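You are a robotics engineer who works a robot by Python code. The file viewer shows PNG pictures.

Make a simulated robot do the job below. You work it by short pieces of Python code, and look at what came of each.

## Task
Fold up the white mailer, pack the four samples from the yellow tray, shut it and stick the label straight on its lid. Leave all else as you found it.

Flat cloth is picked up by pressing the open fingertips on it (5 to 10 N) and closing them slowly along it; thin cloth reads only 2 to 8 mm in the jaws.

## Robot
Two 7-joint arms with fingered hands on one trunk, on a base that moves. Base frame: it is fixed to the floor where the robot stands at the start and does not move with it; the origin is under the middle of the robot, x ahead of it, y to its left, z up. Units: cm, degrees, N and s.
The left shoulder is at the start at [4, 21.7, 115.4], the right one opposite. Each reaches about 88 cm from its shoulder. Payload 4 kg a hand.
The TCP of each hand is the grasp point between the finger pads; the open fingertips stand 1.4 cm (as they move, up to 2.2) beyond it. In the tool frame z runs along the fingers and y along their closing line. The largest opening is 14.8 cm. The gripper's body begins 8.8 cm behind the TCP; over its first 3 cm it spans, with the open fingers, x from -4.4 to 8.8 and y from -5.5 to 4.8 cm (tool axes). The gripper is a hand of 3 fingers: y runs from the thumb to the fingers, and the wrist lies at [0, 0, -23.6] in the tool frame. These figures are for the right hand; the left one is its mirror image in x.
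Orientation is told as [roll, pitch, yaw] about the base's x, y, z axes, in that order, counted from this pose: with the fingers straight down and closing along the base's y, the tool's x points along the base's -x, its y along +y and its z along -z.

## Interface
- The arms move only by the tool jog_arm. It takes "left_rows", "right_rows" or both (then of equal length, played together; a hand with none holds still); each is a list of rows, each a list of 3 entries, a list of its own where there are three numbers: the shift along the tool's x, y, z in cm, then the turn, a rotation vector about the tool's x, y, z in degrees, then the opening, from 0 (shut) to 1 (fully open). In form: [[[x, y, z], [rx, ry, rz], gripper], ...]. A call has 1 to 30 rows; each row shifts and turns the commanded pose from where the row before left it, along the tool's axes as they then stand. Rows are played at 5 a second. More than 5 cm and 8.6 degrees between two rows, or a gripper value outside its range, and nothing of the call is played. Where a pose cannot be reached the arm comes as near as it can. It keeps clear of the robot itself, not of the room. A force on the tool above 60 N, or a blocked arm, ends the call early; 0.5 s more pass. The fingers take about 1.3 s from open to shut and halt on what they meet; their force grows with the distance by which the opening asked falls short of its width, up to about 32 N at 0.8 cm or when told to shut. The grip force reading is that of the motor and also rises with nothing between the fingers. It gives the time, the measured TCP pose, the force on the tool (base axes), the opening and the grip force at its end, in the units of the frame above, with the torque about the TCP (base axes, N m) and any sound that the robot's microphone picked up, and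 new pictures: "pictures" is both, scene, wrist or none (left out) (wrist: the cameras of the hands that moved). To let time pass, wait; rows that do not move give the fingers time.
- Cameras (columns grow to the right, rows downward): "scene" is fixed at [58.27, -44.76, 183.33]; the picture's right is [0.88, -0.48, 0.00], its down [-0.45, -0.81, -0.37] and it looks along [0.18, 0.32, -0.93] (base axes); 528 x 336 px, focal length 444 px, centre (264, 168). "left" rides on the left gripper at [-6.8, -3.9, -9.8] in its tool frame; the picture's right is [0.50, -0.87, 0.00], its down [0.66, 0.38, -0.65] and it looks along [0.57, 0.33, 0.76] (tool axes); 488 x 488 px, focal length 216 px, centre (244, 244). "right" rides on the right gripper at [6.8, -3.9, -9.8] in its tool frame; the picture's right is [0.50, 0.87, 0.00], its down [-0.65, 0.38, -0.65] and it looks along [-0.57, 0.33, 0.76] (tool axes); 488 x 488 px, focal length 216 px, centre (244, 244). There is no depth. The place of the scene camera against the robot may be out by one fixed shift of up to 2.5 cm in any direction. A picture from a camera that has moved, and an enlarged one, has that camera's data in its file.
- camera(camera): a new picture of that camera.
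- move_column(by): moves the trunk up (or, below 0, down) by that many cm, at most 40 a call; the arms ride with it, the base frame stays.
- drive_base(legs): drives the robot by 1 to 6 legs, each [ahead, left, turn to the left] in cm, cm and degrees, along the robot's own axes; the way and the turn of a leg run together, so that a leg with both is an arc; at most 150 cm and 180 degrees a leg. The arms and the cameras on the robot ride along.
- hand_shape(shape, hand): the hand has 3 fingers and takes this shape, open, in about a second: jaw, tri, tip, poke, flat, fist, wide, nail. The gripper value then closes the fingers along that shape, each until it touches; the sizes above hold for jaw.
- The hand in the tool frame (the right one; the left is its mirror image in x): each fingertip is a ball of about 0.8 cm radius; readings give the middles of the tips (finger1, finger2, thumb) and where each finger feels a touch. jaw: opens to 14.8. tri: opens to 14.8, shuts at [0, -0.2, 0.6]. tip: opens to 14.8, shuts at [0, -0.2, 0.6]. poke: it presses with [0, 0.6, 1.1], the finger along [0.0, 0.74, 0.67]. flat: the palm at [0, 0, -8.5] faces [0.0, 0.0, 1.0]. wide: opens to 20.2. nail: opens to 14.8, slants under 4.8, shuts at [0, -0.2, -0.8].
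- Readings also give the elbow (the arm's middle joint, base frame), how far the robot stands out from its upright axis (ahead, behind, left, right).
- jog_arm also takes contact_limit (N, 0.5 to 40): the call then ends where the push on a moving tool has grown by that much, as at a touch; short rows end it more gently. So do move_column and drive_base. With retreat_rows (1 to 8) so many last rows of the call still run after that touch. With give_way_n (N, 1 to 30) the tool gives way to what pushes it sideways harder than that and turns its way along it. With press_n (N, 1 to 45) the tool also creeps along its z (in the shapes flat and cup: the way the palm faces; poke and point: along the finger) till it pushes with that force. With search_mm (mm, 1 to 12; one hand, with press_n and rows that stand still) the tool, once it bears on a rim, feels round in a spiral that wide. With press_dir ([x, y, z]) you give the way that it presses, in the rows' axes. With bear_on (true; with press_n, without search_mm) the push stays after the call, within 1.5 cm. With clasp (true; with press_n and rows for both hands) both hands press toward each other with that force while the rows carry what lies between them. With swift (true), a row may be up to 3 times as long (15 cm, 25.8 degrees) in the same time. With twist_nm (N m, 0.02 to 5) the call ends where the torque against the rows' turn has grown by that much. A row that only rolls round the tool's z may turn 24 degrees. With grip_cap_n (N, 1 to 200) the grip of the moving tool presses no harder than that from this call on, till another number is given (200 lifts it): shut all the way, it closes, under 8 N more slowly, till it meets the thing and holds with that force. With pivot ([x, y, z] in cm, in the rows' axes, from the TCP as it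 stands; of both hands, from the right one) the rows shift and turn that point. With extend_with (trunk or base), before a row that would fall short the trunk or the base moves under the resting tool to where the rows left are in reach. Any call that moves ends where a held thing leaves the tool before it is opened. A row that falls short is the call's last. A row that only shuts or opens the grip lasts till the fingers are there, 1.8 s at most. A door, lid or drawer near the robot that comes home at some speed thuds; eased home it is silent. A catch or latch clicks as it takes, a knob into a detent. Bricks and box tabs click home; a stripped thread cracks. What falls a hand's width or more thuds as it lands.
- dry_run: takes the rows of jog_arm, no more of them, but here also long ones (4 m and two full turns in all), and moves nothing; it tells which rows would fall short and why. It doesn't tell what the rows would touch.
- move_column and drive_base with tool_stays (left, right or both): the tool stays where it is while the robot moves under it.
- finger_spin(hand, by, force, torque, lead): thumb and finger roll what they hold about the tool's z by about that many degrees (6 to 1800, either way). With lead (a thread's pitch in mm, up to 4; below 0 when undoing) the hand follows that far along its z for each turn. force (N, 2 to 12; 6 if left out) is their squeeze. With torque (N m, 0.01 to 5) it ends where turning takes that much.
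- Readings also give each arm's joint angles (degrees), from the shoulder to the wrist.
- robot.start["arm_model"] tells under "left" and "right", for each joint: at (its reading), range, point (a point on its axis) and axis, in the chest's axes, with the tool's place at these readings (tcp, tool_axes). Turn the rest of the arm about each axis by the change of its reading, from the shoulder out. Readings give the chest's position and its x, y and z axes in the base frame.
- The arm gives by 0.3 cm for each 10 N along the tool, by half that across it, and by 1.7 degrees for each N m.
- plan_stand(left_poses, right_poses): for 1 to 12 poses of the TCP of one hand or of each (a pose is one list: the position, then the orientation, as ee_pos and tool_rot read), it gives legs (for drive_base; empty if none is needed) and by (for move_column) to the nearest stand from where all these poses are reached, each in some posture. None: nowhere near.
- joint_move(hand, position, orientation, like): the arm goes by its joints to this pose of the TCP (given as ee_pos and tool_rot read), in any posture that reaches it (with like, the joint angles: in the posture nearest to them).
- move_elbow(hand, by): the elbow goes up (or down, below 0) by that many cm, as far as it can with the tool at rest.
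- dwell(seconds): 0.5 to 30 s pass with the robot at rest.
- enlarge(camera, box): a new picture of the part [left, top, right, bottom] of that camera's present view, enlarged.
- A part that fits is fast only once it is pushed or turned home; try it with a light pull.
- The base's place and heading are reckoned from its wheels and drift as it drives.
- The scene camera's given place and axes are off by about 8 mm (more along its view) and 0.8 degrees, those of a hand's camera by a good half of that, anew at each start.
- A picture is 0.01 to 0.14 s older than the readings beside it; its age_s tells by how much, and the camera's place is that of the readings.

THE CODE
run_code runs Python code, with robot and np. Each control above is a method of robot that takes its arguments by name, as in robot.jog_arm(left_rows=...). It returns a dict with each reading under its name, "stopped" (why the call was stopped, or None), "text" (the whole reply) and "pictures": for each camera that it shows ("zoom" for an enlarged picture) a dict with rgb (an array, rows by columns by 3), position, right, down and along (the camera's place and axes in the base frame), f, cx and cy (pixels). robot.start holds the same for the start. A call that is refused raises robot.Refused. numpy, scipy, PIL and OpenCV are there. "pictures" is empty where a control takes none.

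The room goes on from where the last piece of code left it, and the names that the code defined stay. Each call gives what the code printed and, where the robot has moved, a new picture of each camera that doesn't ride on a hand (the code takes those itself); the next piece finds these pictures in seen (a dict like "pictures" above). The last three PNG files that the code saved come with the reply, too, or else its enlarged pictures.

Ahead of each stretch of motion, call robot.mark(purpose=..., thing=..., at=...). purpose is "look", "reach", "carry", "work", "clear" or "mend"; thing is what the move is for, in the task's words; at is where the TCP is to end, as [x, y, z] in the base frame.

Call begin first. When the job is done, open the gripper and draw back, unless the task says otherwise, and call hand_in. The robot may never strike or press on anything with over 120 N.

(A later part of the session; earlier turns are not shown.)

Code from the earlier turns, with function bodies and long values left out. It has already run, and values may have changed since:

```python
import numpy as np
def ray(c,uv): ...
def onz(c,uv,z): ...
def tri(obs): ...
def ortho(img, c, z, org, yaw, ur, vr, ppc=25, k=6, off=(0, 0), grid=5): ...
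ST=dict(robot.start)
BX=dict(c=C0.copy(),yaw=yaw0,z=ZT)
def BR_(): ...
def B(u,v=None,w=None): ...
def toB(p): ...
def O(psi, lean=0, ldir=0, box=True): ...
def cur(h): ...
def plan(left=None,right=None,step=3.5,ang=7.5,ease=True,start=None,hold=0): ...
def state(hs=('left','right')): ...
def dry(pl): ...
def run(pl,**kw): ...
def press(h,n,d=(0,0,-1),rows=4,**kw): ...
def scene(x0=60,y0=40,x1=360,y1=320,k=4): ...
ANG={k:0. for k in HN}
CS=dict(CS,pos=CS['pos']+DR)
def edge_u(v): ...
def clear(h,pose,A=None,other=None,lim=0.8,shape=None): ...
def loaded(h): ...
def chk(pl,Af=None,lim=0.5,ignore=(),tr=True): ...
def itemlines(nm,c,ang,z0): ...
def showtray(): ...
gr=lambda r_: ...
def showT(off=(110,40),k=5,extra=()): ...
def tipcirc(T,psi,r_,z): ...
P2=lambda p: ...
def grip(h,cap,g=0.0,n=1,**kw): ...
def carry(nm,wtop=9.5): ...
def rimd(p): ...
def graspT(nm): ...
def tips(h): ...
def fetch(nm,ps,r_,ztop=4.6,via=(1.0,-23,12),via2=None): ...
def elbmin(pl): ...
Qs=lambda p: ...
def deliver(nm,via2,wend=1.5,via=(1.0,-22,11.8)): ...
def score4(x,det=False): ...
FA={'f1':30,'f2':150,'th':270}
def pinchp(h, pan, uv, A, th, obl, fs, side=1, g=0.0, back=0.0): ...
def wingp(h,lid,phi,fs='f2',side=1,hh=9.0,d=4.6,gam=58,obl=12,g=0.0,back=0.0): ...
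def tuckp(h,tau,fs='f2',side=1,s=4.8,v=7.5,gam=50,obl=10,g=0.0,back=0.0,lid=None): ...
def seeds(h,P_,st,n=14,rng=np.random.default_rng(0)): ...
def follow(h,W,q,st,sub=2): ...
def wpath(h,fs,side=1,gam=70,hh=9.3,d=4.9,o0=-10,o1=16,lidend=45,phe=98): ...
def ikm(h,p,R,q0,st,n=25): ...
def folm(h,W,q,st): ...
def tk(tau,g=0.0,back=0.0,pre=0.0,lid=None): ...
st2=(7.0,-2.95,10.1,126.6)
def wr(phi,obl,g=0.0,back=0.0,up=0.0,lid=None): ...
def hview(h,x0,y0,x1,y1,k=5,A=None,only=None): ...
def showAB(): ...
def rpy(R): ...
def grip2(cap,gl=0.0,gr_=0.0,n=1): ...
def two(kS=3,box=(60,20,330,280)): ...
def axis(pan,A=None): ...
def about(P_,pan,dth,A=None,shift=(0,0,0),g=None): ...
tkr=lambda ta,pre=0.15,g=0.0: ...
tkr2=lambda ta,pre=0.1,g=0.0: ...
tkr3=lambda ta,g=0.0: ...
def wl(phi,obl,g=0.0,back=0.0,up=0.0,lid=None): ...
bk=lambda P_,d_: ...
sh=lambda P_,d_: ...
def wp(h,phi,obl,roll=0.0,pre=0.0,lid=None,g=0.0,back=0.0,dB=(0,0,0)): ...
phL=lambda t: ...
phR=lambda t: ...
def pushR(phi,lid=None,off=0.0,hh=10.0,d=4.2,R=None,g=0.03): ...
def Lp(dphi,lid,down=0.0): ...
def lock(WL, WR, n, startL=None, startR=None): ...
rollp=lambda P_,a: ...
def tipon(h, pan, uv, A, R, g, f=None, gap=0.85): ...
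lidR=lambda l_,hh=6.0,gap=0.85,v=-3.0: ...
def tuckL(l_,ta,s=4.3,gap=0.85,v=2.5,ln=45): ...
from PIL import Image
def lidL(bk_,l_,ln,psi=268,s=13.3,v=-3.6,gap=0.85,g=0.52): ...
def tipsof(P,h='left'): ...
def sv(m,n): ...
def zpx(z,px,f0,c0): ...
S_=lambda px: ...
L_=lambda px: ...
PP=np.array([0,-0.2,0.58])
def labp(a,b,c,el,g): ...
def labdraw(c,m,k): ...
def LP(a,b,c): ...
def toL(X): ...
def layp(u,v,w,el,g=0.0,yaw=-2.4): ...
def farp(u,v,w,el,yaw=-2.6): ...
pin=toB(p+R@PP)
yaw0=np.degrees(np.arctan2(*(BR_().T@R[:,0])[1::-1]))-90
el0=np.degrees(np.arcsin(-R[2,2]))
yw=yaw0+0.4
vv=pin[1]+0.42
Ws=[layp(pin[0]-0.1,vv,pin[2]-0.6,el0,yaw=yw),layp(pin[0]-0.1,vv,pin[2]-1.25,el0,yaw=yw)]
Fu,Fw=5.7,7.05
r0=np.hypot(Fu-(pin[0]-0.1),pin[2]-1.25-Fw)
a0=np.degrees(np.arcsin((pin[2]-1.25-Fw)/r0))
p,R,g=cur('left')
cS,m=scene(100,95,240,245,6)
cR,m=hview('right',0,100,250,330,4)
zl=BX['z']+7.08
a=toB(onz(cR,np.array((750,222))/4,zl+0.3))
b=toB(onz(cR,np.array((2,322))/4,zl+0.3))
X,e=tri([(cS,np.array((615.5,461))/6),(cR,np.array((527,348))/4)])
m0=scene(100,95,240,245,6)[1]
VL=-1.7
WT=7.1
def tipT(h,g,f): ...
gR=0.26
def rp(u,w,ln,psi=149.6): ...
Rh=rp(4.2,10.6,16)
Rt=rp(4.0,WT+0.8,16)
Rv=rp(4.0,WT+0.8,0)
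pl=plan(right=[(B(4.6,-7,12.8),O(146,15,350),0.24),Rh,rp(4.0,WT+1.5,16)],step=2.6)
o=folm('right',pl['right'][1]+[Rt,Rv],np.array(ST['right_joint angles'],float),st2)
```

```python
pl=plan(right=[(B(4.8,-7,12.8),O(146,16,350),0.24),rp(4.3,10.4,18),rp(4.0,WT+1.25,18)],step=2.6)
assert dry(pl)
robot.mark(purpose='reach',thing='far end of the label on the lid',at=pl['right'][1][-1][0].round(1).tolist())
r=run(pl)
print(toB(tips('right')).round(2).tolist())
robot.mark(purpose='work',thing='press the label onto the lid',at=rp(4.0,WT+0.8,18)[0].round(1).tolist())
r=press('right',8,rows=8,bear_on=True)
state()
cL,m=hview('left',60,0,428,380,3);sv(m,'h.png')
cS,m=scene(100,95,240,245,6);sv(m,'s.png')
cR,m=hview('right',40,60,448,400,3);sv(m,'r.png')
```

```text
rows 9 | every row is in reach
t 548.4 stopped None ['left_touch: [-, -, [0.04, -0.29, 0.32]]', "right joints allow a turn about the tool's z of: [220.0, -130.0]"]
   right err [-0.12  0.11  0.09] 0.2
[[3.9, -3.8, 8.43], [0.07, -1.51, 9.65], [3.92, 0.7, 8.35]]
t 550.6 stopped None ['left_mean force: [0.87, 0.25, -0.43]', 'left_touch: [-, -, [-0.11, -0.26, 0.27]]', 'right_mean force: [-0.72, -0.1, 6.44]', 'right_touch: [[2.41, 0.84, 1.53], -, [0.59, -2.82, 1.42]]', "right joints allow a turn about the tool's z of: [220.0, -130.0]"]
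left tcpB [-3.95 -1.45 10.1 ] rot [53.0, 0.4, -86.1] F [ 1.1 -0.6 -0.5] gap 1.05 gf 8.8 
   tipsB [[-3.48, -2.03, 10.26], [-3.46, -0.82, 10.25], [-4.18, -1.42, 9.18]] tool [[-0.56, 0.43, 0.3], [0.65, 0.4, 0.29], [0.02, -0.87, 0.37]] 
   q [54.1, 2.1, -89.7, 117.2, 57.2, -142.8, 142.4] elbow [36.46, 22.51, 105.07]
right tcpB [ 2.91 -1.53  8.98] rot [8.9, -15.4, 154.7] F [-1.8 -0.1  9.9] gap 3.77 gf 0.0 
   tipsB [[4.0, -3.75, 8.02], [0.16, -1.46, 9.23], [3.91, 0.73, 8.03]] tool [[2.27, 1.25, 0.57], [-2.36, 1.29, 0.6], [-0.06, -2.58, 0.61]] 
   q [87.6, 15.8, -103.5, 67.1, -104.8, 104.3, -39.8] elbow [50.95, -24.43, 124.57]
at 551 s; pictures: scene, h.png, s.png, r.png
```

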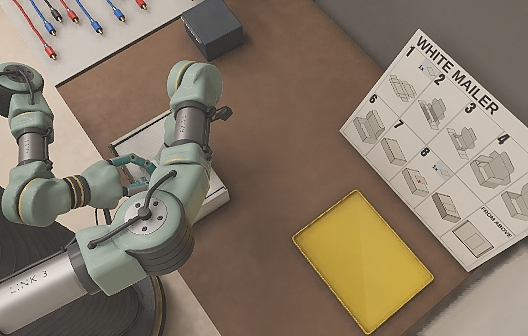

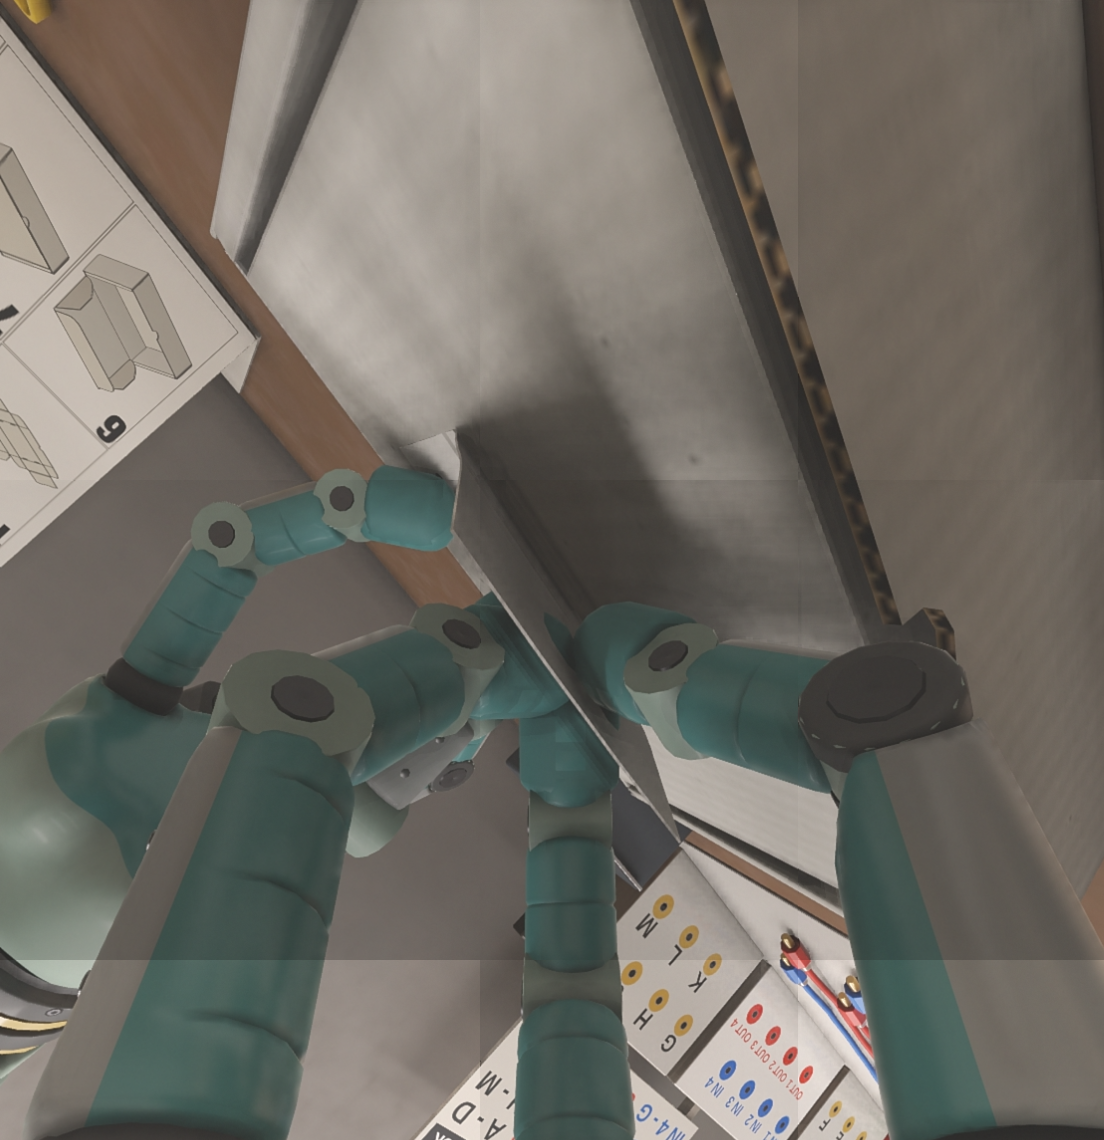

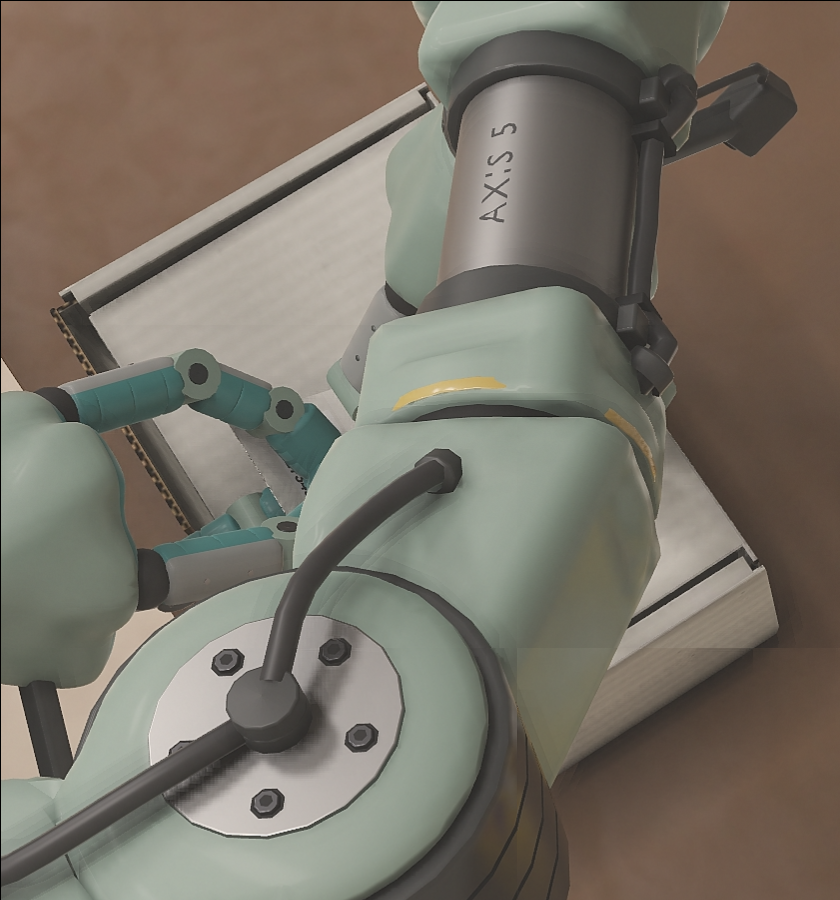

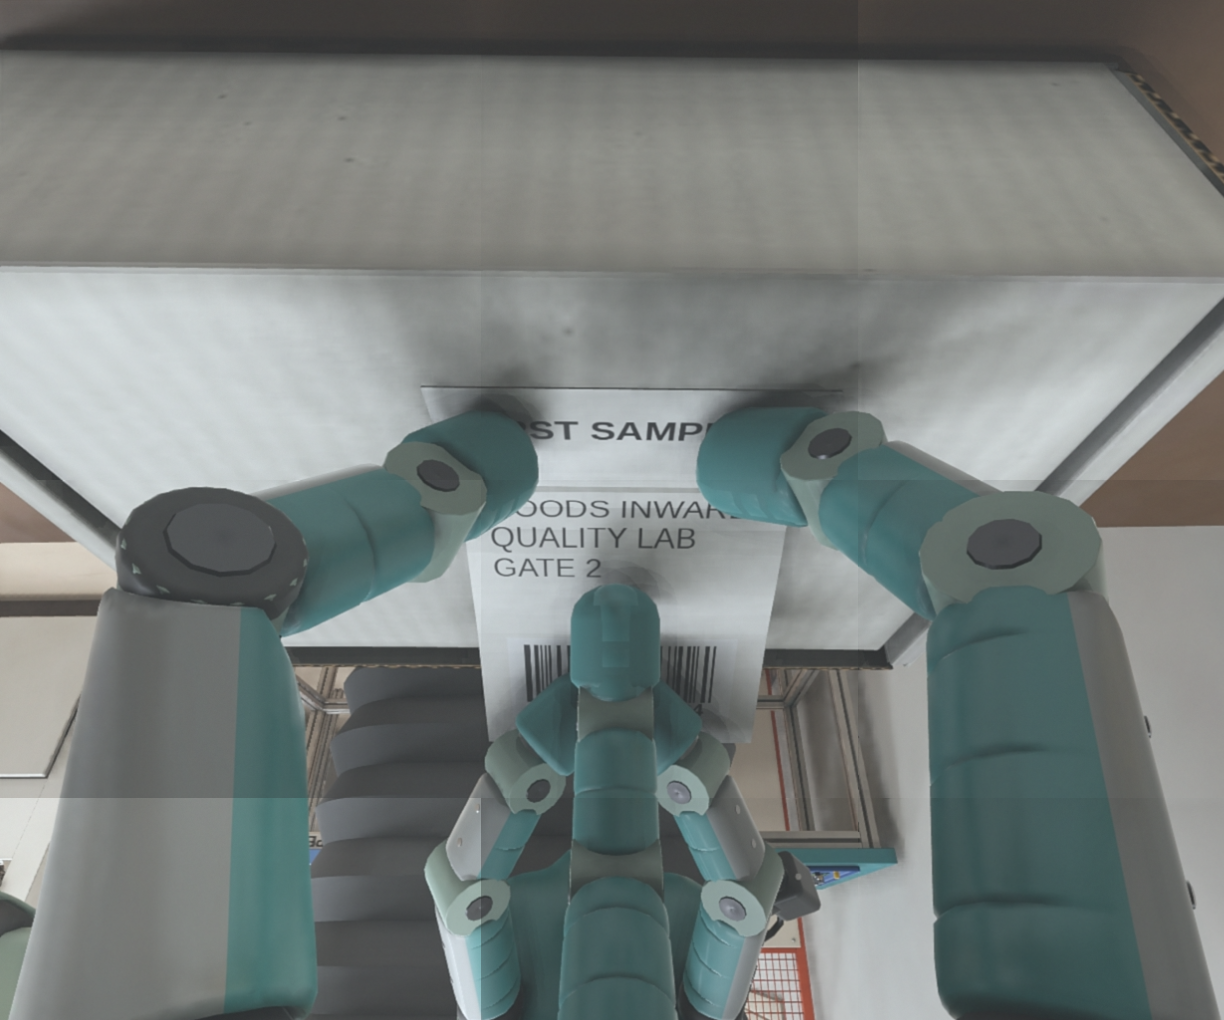

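```python
print('crease',toB(onz(cR,np.array((620,488))/3,BX['z']+7.3)).round(2),'far edge',toB(onz(cR,np.array((620,388))/3,BX['z']+7.3)).round(2),'back',toB(onz(cR,np.array((620,272))/3,BX['z']+7.3)).round(2))
z=robot.enlarge(camera='left',box=[180,125,262,207]);im=z['pictures']['zoom']['rgb'];sv(np.array(Image.fromarray(np.clip(im.astype(float)*1.5,0,255).astype(np.uint8)).resize((976,976),Image.BICUBIC)),'z2.png')
def thp(u,w,el,g,v=-1.45,yaw=-2.2):
    R=O(270+yaw,90-el,180+yaw);return (B(u,v,w)-R@tipT('left',g,'th'),R,g)
c0=cur('left');print(toB(tips('left')).round(2).tolist())
Ws=[thp(-4.6,8.9,38,0.12),thp(-6.2,8.9,42,0.2),thp(-8.2,9.1,47,0.26),thp(-10.0,11.5,52,0.28,v=0)]
for P in Ws:print(tipsof(P).round(1).tolist(),clear('left',P,None,cur('right'),lim=0.9))
pl=lock(Ws,None,[2,2,2,2])
o=folm('left',pl['left'][1],np.array(ST['left_joint angles'],float),st2);print([int(m.min()) for q,e,pts,m in o],o[-1][0].round(0),[p[2][5].round(0).tolist() for p in o])
dry(pl)
```

```text
crease [ 2.11 -1.68  7.3 ] far edge [ 5.01 -1.65  7.3 ] back [ 7.31 -1.62  7.3 ]
[[-3.48, -2.03, 10.26], [-3.46, -0.82, 10.25], [-4.18, -1.42, 9.18]]
[[-3.2, -2.9, 10.7], [-3.1, -0.2, 10.7], [-4.6, -1.5, 8.9]] th1~lid 0.7o, th1~tuck 0.7i, f22~other f21 1.2
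[[-4.1, -3.4, 11.3], [-4.0, 0.3, 11.3], [-6.2, -1.5, 8.9]] f22~other f21 2.1
[[-5.4, -3.8, 11.8], [-5.2, 0.7, 11.8], [-8.2, -1.5, 9.1]] 
[[-6.8, -2.5, 14.1], [-6.6, 2.3, 14.1], [-10.0, -0.0, 11.5]] 
[21, 20, 17, 14, 16, 12, 10, 9] [  83.    1. -101.  124.   91. -129.  162.] [[34.0, -5.0, 111.0], [34.0, -5.0, 111.0], [34.0, -5.0, 112.0], [34.0, -5.0, 113.0], [34.0, -5.0, 114.0], [34.0, -5.0, 115.0], [34.0, -4.0, 117.0], [34.0, -4.0, 119.0]]
rows 8 | every row is in reach
at 551 s; pictures: scene, z2.png
```

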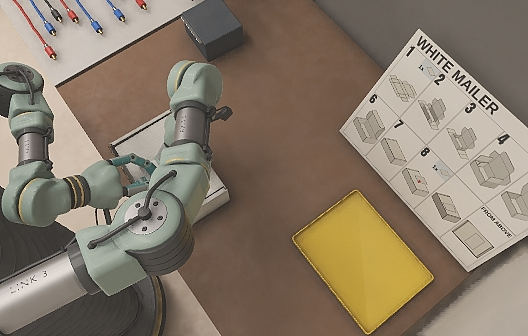

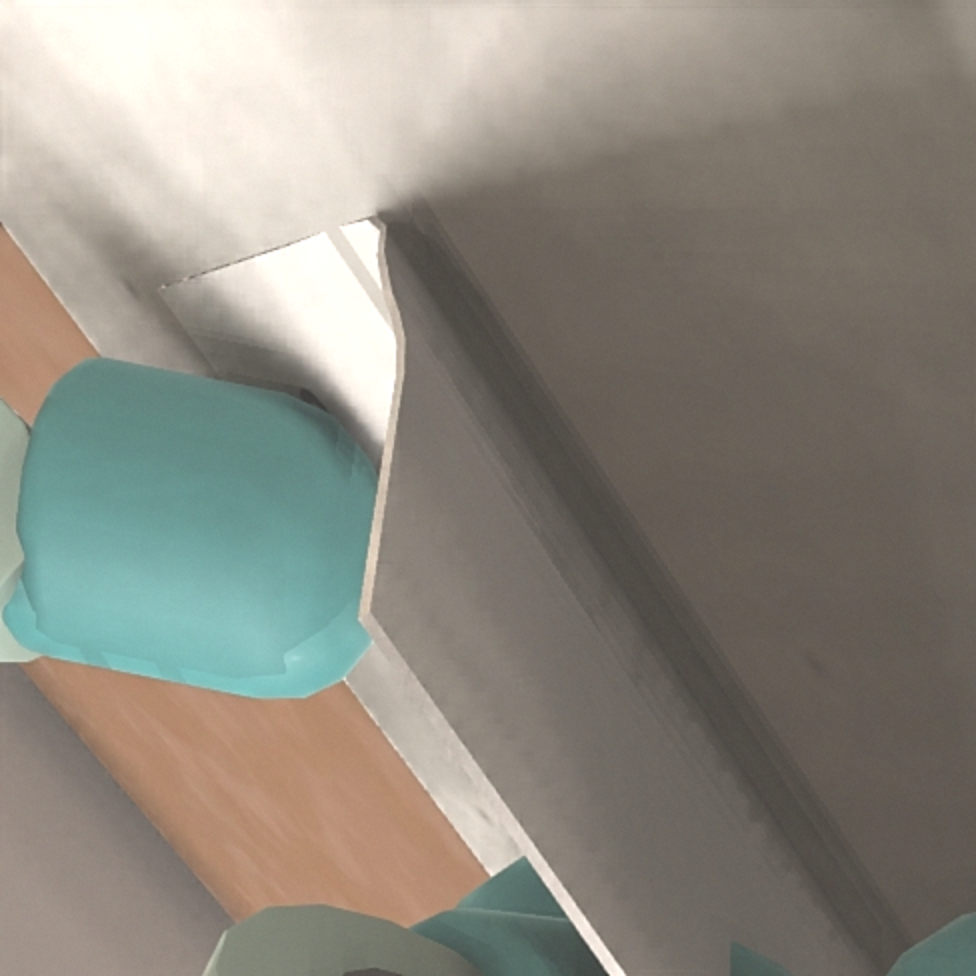

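```python
Ws=[thp(-4.6,8.95,38,0.13),thp(-6.2,8.9,41,0.2),thp(-8.3,9.0,46,0.26)]
robot.mark(purpose='clear',thing='label',at=Ws[-1][0].round(1).tolist())
pl=lock(Ws,None,[3,3,3])
r=run(pl)
state()
cL,m=hview('left',60,0,428,380,3);sv(m,'h.png')
cR,m=hview('right',40,60,448,400,3);sv(m,'r.png')
```

```text
t 553.1 stopped None ['left_touch: [-, -, [-0.04, -2.25, 0.23]]', 'right_touch: [[2.59, 0.88, 1.5], -, [0.54, -2.94, 1.59]]', "left joints allow a turn about the tool's z of: [340.0, -60.0]"]
   left err [ 0.04  0.07 -0.16] 0.2
left tcpB [-6.77 -1.44 11.08] rot [43.9, -0.2, -86.2] F [0.  0.  0.6] gap 4.02 gf 0.0 
   tipsB [[-5.45, -3.89, 11.6], [-5.31, 0.89, 11.57], [-8.36, -1.39, 8.73]] tool [[-2.39, 1.38, 0.61], [2.39, 1.33, 0.58], [0.0, -2.78, 0.59]] 
   q [48.0, -0.6, -78.1, 120.7, 77.8, -162.0, 149.0] elbow [34.49, 20.68, 102.47]
right tcpB [ 2.92 -1.34  8.96] rot [8.8, -15.5, 154.9] F [-0.8  0.9  7.4] gap 3.83 gf 0.1 
   tipsB [[4.17, -3.82, 7.94], [0.17, -1.28, 9.21], [4.04, 1.14, 8.01]] tool [[2.54, 1.4, 0.57], [-2.36, 1.29, 0.6], [-0.06, -2.83, 0.58]] 
   q [87.7, 15.7, -103.5, 66.9, -104.7, 104.4, -40.1] elbow [50.85, -24.1, 124.81]
at 553 s; pictures: scene, h.png, r.png
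```

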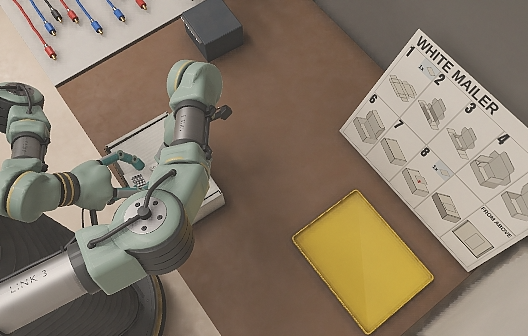

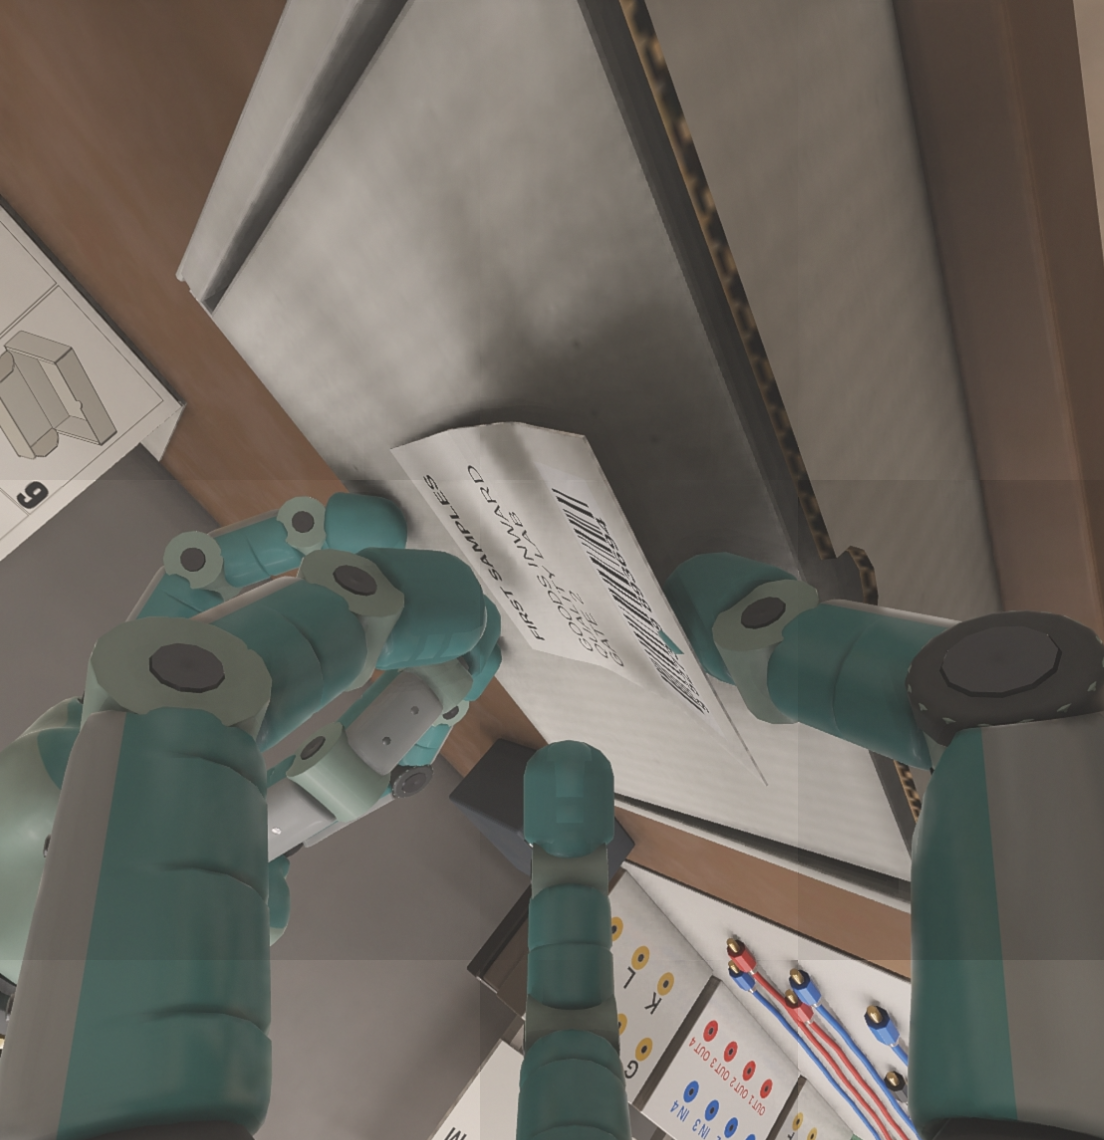

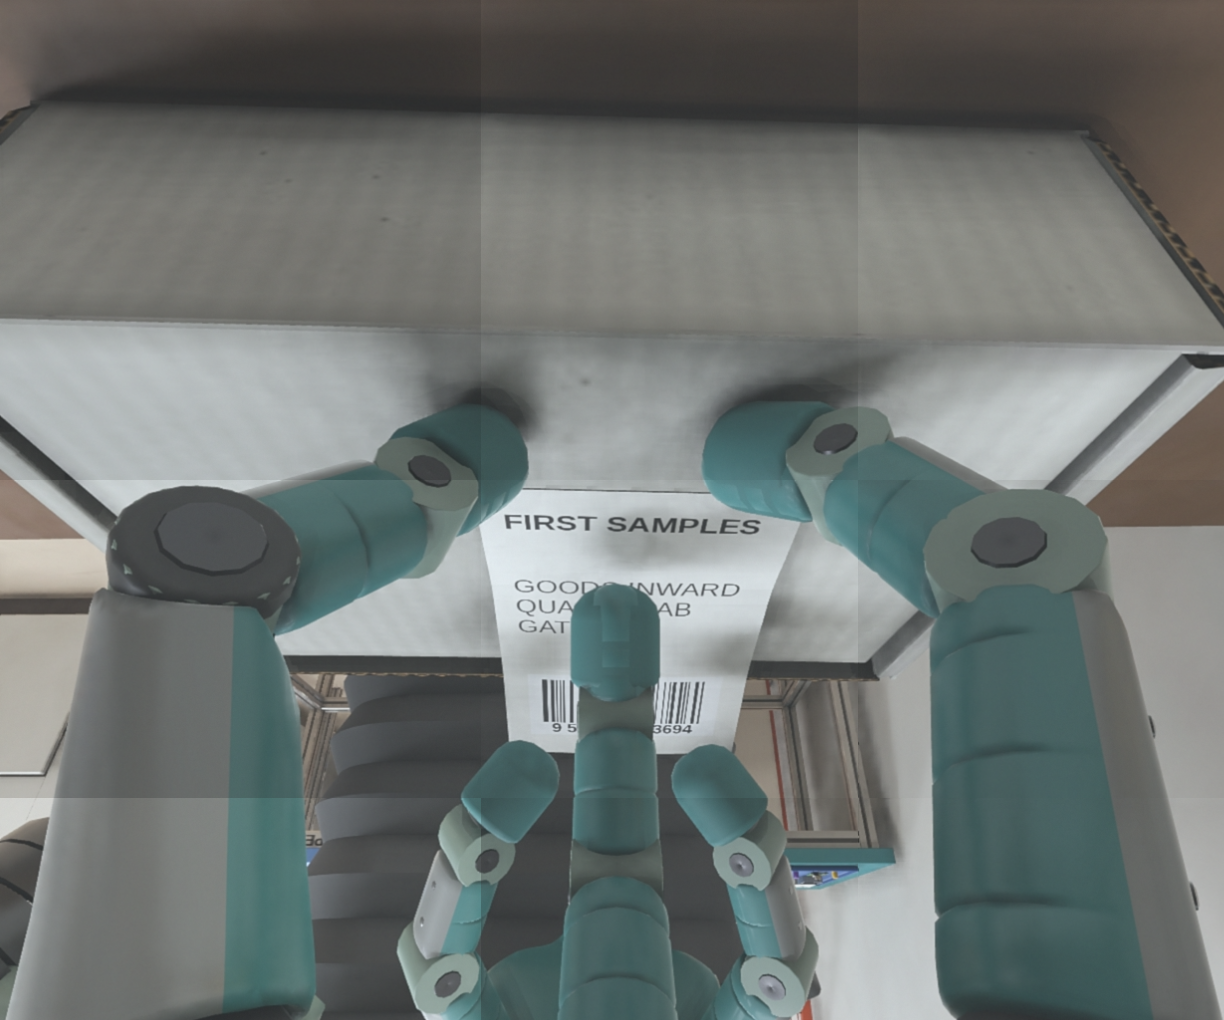

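```python
print(r['text'])
cS,m=scene(90,95,240,250,6);sv(m,'s.png')
zz=BX['z']
for n,c,px,k,w in [('R back edge L',cR,(2,318),3,7.3),('R back edge M',cR,(620,332),3,7.3),('R back edge R',cR,(1200,347),3,7.3),('R bottom L',cR,(38,102),3,0),('R bottom R',cR,(1085,131),3,0),('R lab far L',cR,(520,489),3,7.3),('R lab far R',cR,(710,492),3,7.3),('R speck',cR,(585,381),3,7.3),('L lab FR',cL,(391,449),3,7.1),('L lab FL',cL,(530,650),3,7.1),('L lid BR',cL,(213,311),3,7.1)]:
    print(n,toB(onz(c,np.array(px)/k,zz+w)).round(2))
X,e=tri([(cL,np.array((584,435))/3),(cR,np.array((733,753))/3)]);print('NR',toB(X).round(2),e)
X,e=tri([(cL,np.array((767,785))/3),(cR,np.array((512,750))/3)]);print('NL',toB(X).round(2),e)
z=robot.enlarge(camera='left',box=[240,165,330,255]);sv(np.array(Image.fromarray(z['pictures']['zoom']['rgb']).resize((976,976),Image.BICUBIC)),'z2.png')
```

```text
t: 553.1
left_ee_pos: [50.26, -3.74, 97.39]
left_tool_rot: [43.9, -0.2, -86.2]
left_ft_force: [0.0, 0.0, 0.6]
left_torque: [0.0, -0.01, -0.02]
left_finger_gap: 4.02
left_grasp_force: 0.0
left_shape: jaw
left_fingertips: [[-2.39, 1.38, 0.61], [2.39, 1.33, 0.58], [0.0, -2.78, 0.59]]
left_touch: [-, -, [-0.04, -2.25, 0.23]]
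left_joint angles: [48.0, -0.6, -78.1, 120.7, 77.8, -162.0, 149.0]
left_elbow: [34.49, 20.68, 102.47]
right_ee_pos: [59.88, -2.61, 95.27]
right_tool_rot: [8.8, -15.5, 154.9]
right_ft_force: [-0.9, 0.8, 7.4]
right_still pressing with: 8
right_torque: [0.13, -0.04, 0.06]
right_finger_gap: 3.83
right_grasp_force: 0.1
right_shape: jaw
right_fingertips: [[2.54, 1.4, 0.57], [-2.36, 1.29, 0.6], [-0.06, -2.83, 0.58]]
right_touch: [[2.59, 0.88, 1.5], -, [0.54, -2.94, 1.59]]
right_joint angles: [87.7, 15.7, -103.5, 66.9, -104.7, 104.4, -40.1]
right_elbow: [50.85, -24.1, 124.81]
left joints allow a turn about the tool's z of: [340.0, -60.0]
trunk travel left (down, up): [-43.7, 6.9]
robot x, y, heading: [6.9, -3.06, 10.1]
stands out: [66.4, 27.6, 27.6, 36.3]
chest position: [7.18, -3.04, 126.59]
chest axes: [[0.9847, 0.1742, -0.0037], [-0.1742, 0.9847, 0.0003], [0.0037, 0.0004, 1.0]]
R back edge L [6.64 8.19 7.3 ]
R back edge M [ 6.44 -1.6   7.3 ]
R back edge R [  6.22 -11.11   7.3 ]
R bottom L [ 6.5  11.14  0.  ]
R bottom R [  6.06 -12.09   0.  ]
R lab far L [2.27 0.5  7.3 ]
R lab far R [ 2.2  -3.61  7.3 ]
R speck [ 5.39 -1.    7.3 ]
L lab FR [ 0.97 -5.86  7.1 ]
L lab FL [1.47 1.57 7.1 ]
L lid BR [  4.87 -10.93   7.1 ]
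NR [-9.52 -5.7   9.84] [0.07671129385662613, 0.07671129385663225]
NL [-9.24  1.9   9.82] [0.02581025616693442, 0.025810256166949163]
at 553 s; pictures: s.png, z2.png
```

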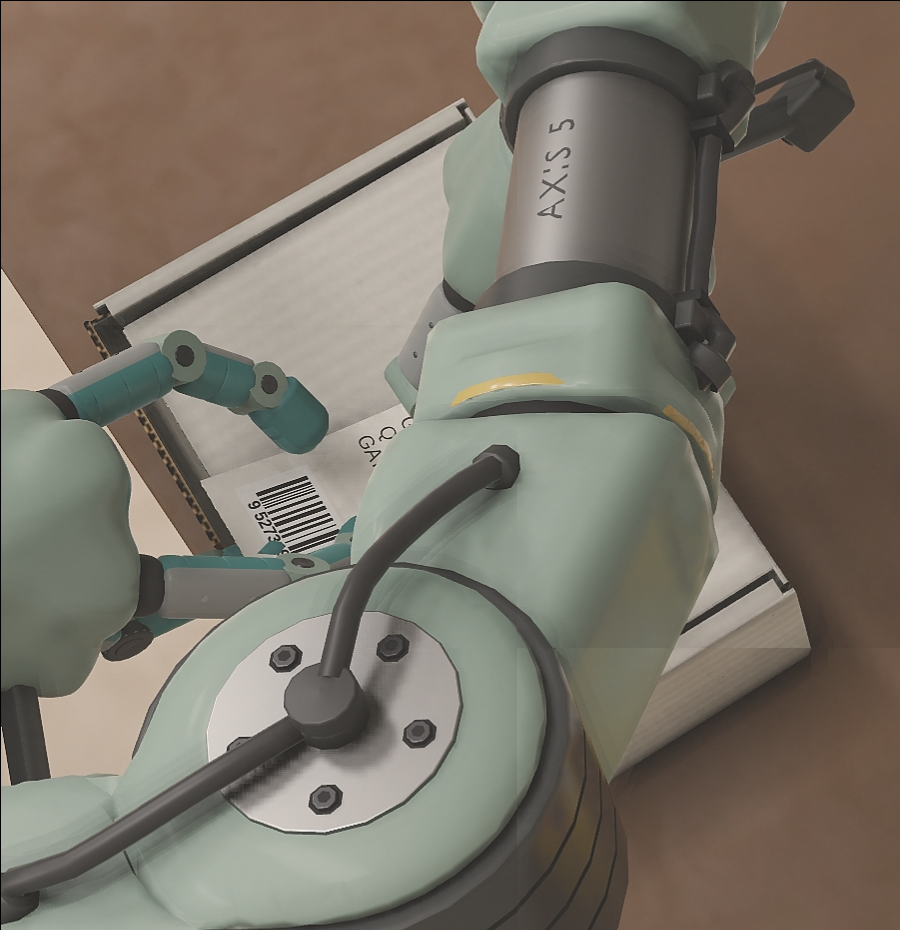

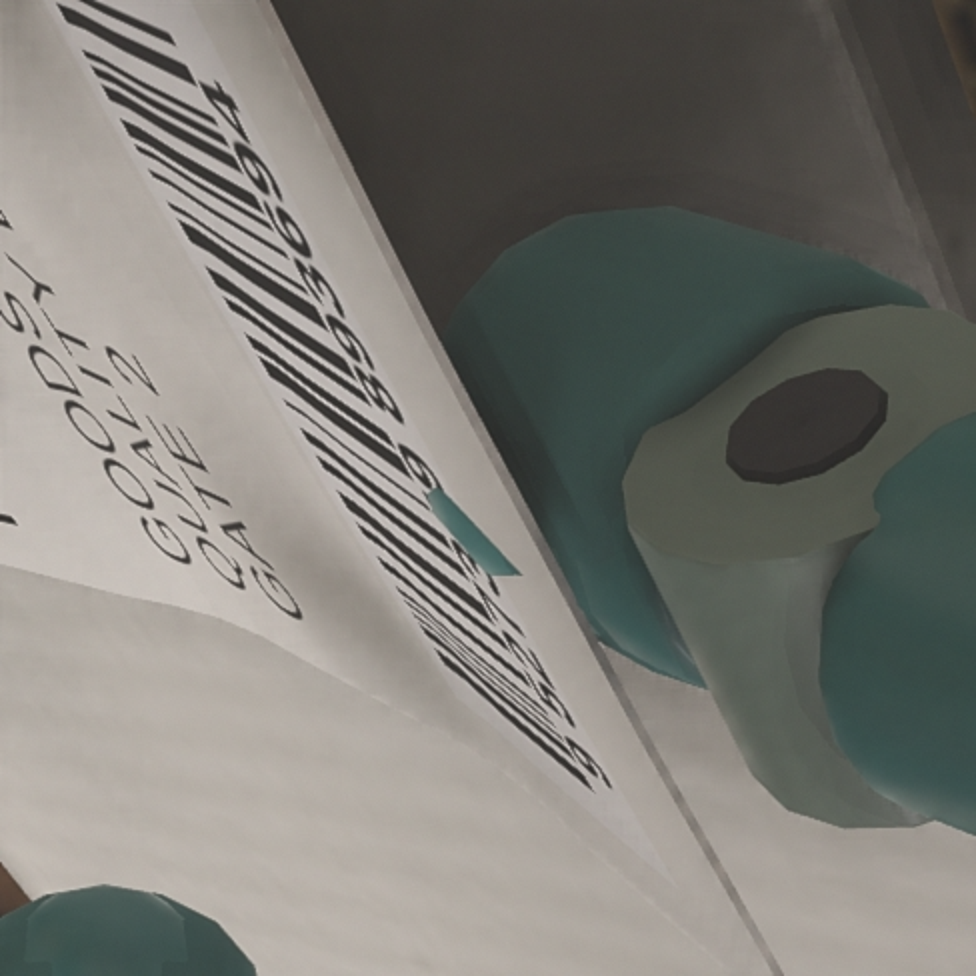

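```python
for n,px in [('wallFL',(94,306)),('wallBL',(462,98)),('lidFL',(125,328)),('lidBR',(772,571)),('wallBR',(795,592))]:
    print(n,toB(onz(cS,np.array(px)/6,BX['z']+7.05)).round(2))
X,e=tri([(cS,np.array((200,480))/6),(cL,np.array((767,785))/3)]);print('NL',toB(X).round(2),e)
# right edge of the label in the left camera, cut with the plane v=const
vR=toB(X)[1]-7.56
for px in [(391,449),(420,438),(455,428),(485,423),(515,422),(550,428),(584,435)]:
    o_=toB(cL['pos']);d_=toB(cL['pos']+ray(cL,np.array(px)/3))-o_
    print(px,(o_+d_*(vR-o_[1])/d_[1]).round(2))
print('cam',toB(cL['pos']).round(2))
z=robot.enlarge(camera='left',box=[180,105,270,195]);sv(np.array(Image.fromarray(np.clip(z['pictures']['zoom']['rgb'].astype(float)*1.25,0,255).astype(np.uint8)).resize((976,976),Image.BICUBIC)),'z2.png')
z=robot.enlarge(camera='right',box=[170,190,320,340]);sv(np.array(Image.fromarray(z['pictures']['zoom']['rgb']).resize((976,976),Image.BICUBIC)),'z1.png')
```

```text
wallFL [-8.69 11.94  7.05]
wallBL [ 6.74 11.7   7.05]
lidFL [-8.17 10.5   7.05]
lidBR [  6.09 -10.96   7.05]
wallBR [  6.32 -12.08   7.05]
NL [-8.67  2.53  9.35] [0.06489543288632416, 0.06489543288633144]
(391, 449) [ 8.63 -5.03  3.36]
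(420, 438) [ 5.53 -5.03  3.72]
(455, 428) [ 2.05 -5.03  4.42]
(485, 423) [-0.67 -5.03  5.21]
(515, 422) [-3.13 -5.03  6.11]
(550, 428) [-5.71 -5.03  7.32]
(584, 435) [-7.57 -5.03  8.22]
cam [-16.56  -7.75  15.65]
at 553 s; pictures: z2.png, z1.png
```

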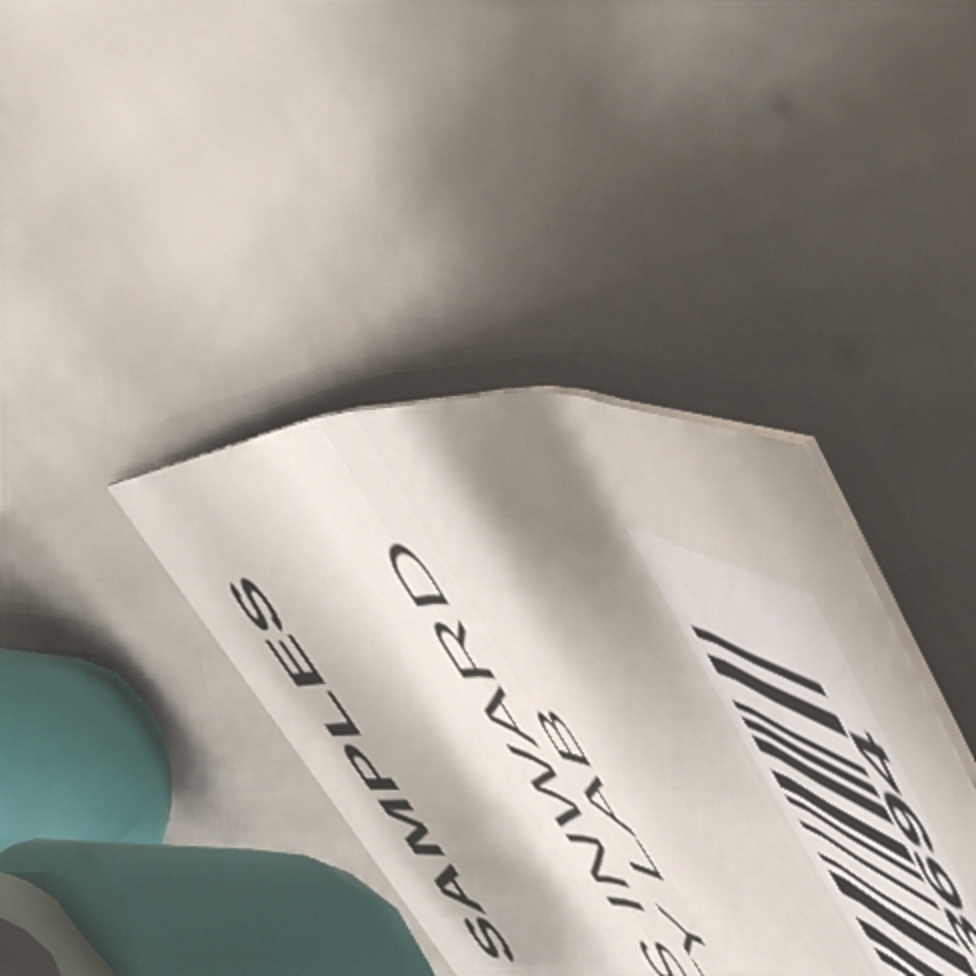

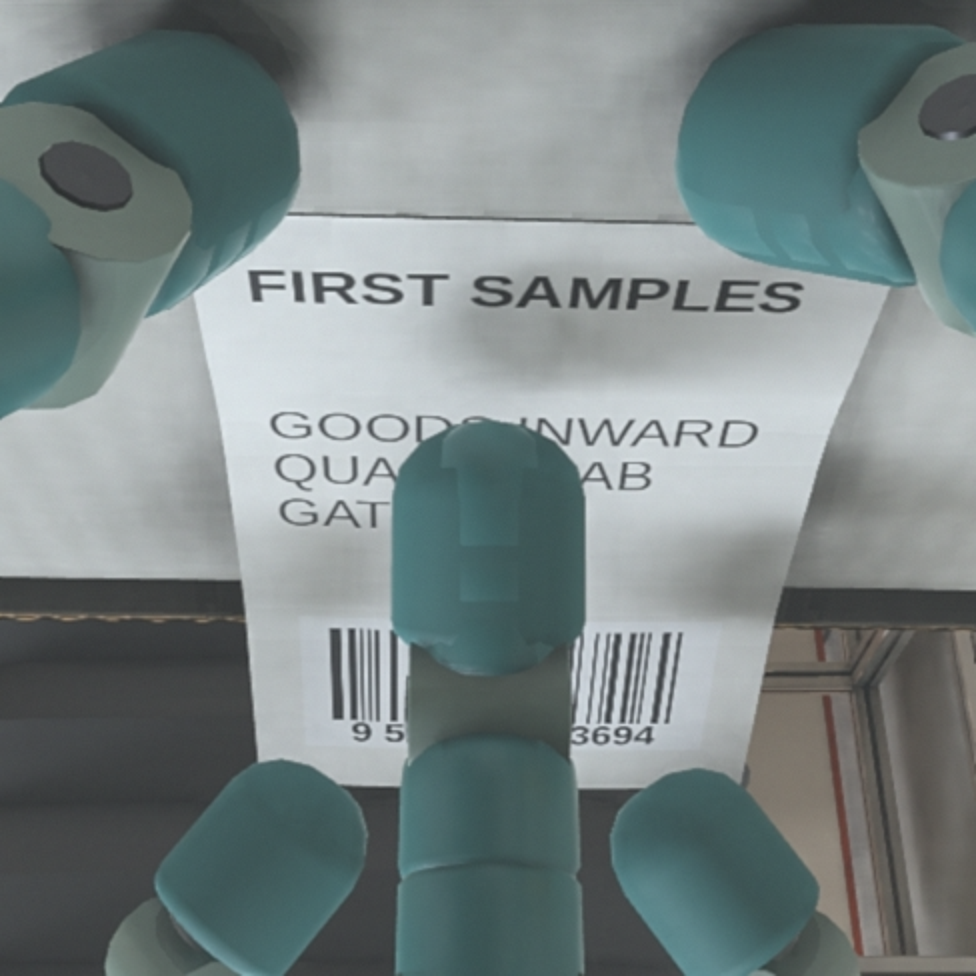

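```python
BXold=dict(BX)
cnew=B(-1.11,-0.03,0)
BX['c']=cnew[:2].copy();BX['yaw']=BX['yaw']-0.9
for n,px in [('wallFL',(94,306)),('wallBL',(462,98)),('lidFL',(125,328)),('lidBR',(772,571)),('wallBR',(795,592))]:
    print(n,toB(onz(cS,np.array(px)/6,BX['z']+7.05)).round(2))
print('edge',[round(float(edge_u(v)),2) for v in (-12,0,12)] if edge_u.__code__.co_argcount else edge_u())
print('L tips',toB(tips('left')).round(2).tolist(),'R tips',toB(tips('right')).round(2).tolist())
cl=cur('left');sR=loaded('right')['right']
L1=sh(cl,(2.2,0,0.12))
R1=sh(cur('right'),(0,0,0.9));R2=rp(3.9,WT+0.8+1.5,18,psi=150)
print(tipsof(L1).round(1).tolist(),clear('left',L1,None,R2,lim=1.0));print(tipsof(R2,'right').round(1).tolist())
print(clear('left',L1,None,rp(3.9,WT+0.9,18,psi=150),lim=0.5),'|',clear('left',L1,None,rp(3.9,WT+0.9,0,psi=150),lim=0.5))
pl=lock([cl,sh(cl,(0.15,0,0.1)),L1],[R1,R2,R2],[2,2,7],startR=sR)
dry(pl)
```

```text
wallFL [-7.77 11.85  7.05]
wallBL [ 7.67 11.85  7.05]
lidFL [-7.23 10.42  7.05]
lidBR [  7.37 -10.82   7.05]
wallBR [  7.62 -11.93   7.05]
edge [-9.03, -9.6, -10.17]
L tips [[-4.28, -3.92, 11.6], [-4.22, 0.86, 11.57], [-7.23, -1.47, 8.73]] R tips [[5.34, -3.71, 7.94], [1.3, -1.23, 9.21], [5.13, 1.25, 8.01]]
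[[-2.1, -3.8, 11.7], [-2.0, 0.7, 11.7], [-4.9, -1.5, 9.0]] f12~other f21 1.0
[[3.9, -4.0, 9.4], [0.2, -1.7, 10.6], [3.9, 0.6, 9.4]]
f12~other f21 0.8 | f12~other f21 0.2
rows 11 | every row is in reach
at 553 s; pictures: scene
```

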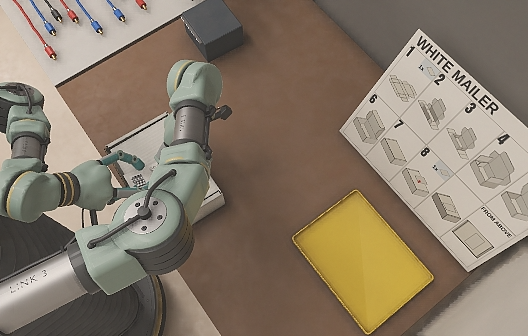

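```python
robot.mark(purpose='mend',thing='label dragged out of place on the lid',at=L1[0].round(1).tolist())
r=run(pl)
state()
cL,m=hview('left',60,0,428,380,3);sv(m,'h.png')
cR,m=hview('right',40,60,448,400,3);sv(m,'r.png')
cS,m=scene(90,95,240,250,6);sv(m,'s.png')
```

```text
t 556.8 stopped None ['left_touch: [-, -, [0.02, -2.16, 0.23]]', "left joints allow a turn about the tool's z of: [340.0, -70.0]", "right joints allow a turn about the tool's z of: [230.0, -130.0]"]
   left err [-0.14  0.02  0.17] 0.1
   right err [-0.01 -0.17  0.05] 0.5
left tcpB [-3.57 -1.48 11.37] rot [43.8, -0.3, -86.2] F [-0.6 -0.7 -0.3] gap 3.95 gf 0.1 
   tipsB [[-2.21, -3.9, 11.9], [-2.15, 0.88, 11.86], [-5.09, -1.42, 9.02]] tool [[-2.39, 1.38, 0.61], [2.39, 1.33, 0.58], [0.03, -2.72, 0.64]] 
   q [51.4, 0.3, -78.3, 118.0, 72.9, -152.4, 142.1] elbow [35.48, 21.18, 104.25]
right tcpB [ 2.82 -1.87 10.4 ] rot [9.7, -15.5, 153.7] F [ 0.7  0.  -0.8] gap 3.76 gf 0.0 
   tipsB [[3.94, -4.15, 9.42], [0.08, -1.8, 10.67], [3.89, 0.5, 9.45]] tool [[2.33, 1.28, 0.59], [-2.36, 1.29, 0.6], [-0.06, -2.71, 0.55]] 
   q [89.1, 17.9, -103.1, 72.3, -104.6, 105.1, -36.2] elbow [50.86, -25.41, 125.7]
at 557 s; pictures: scene, h.png, r.png, s.png
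```

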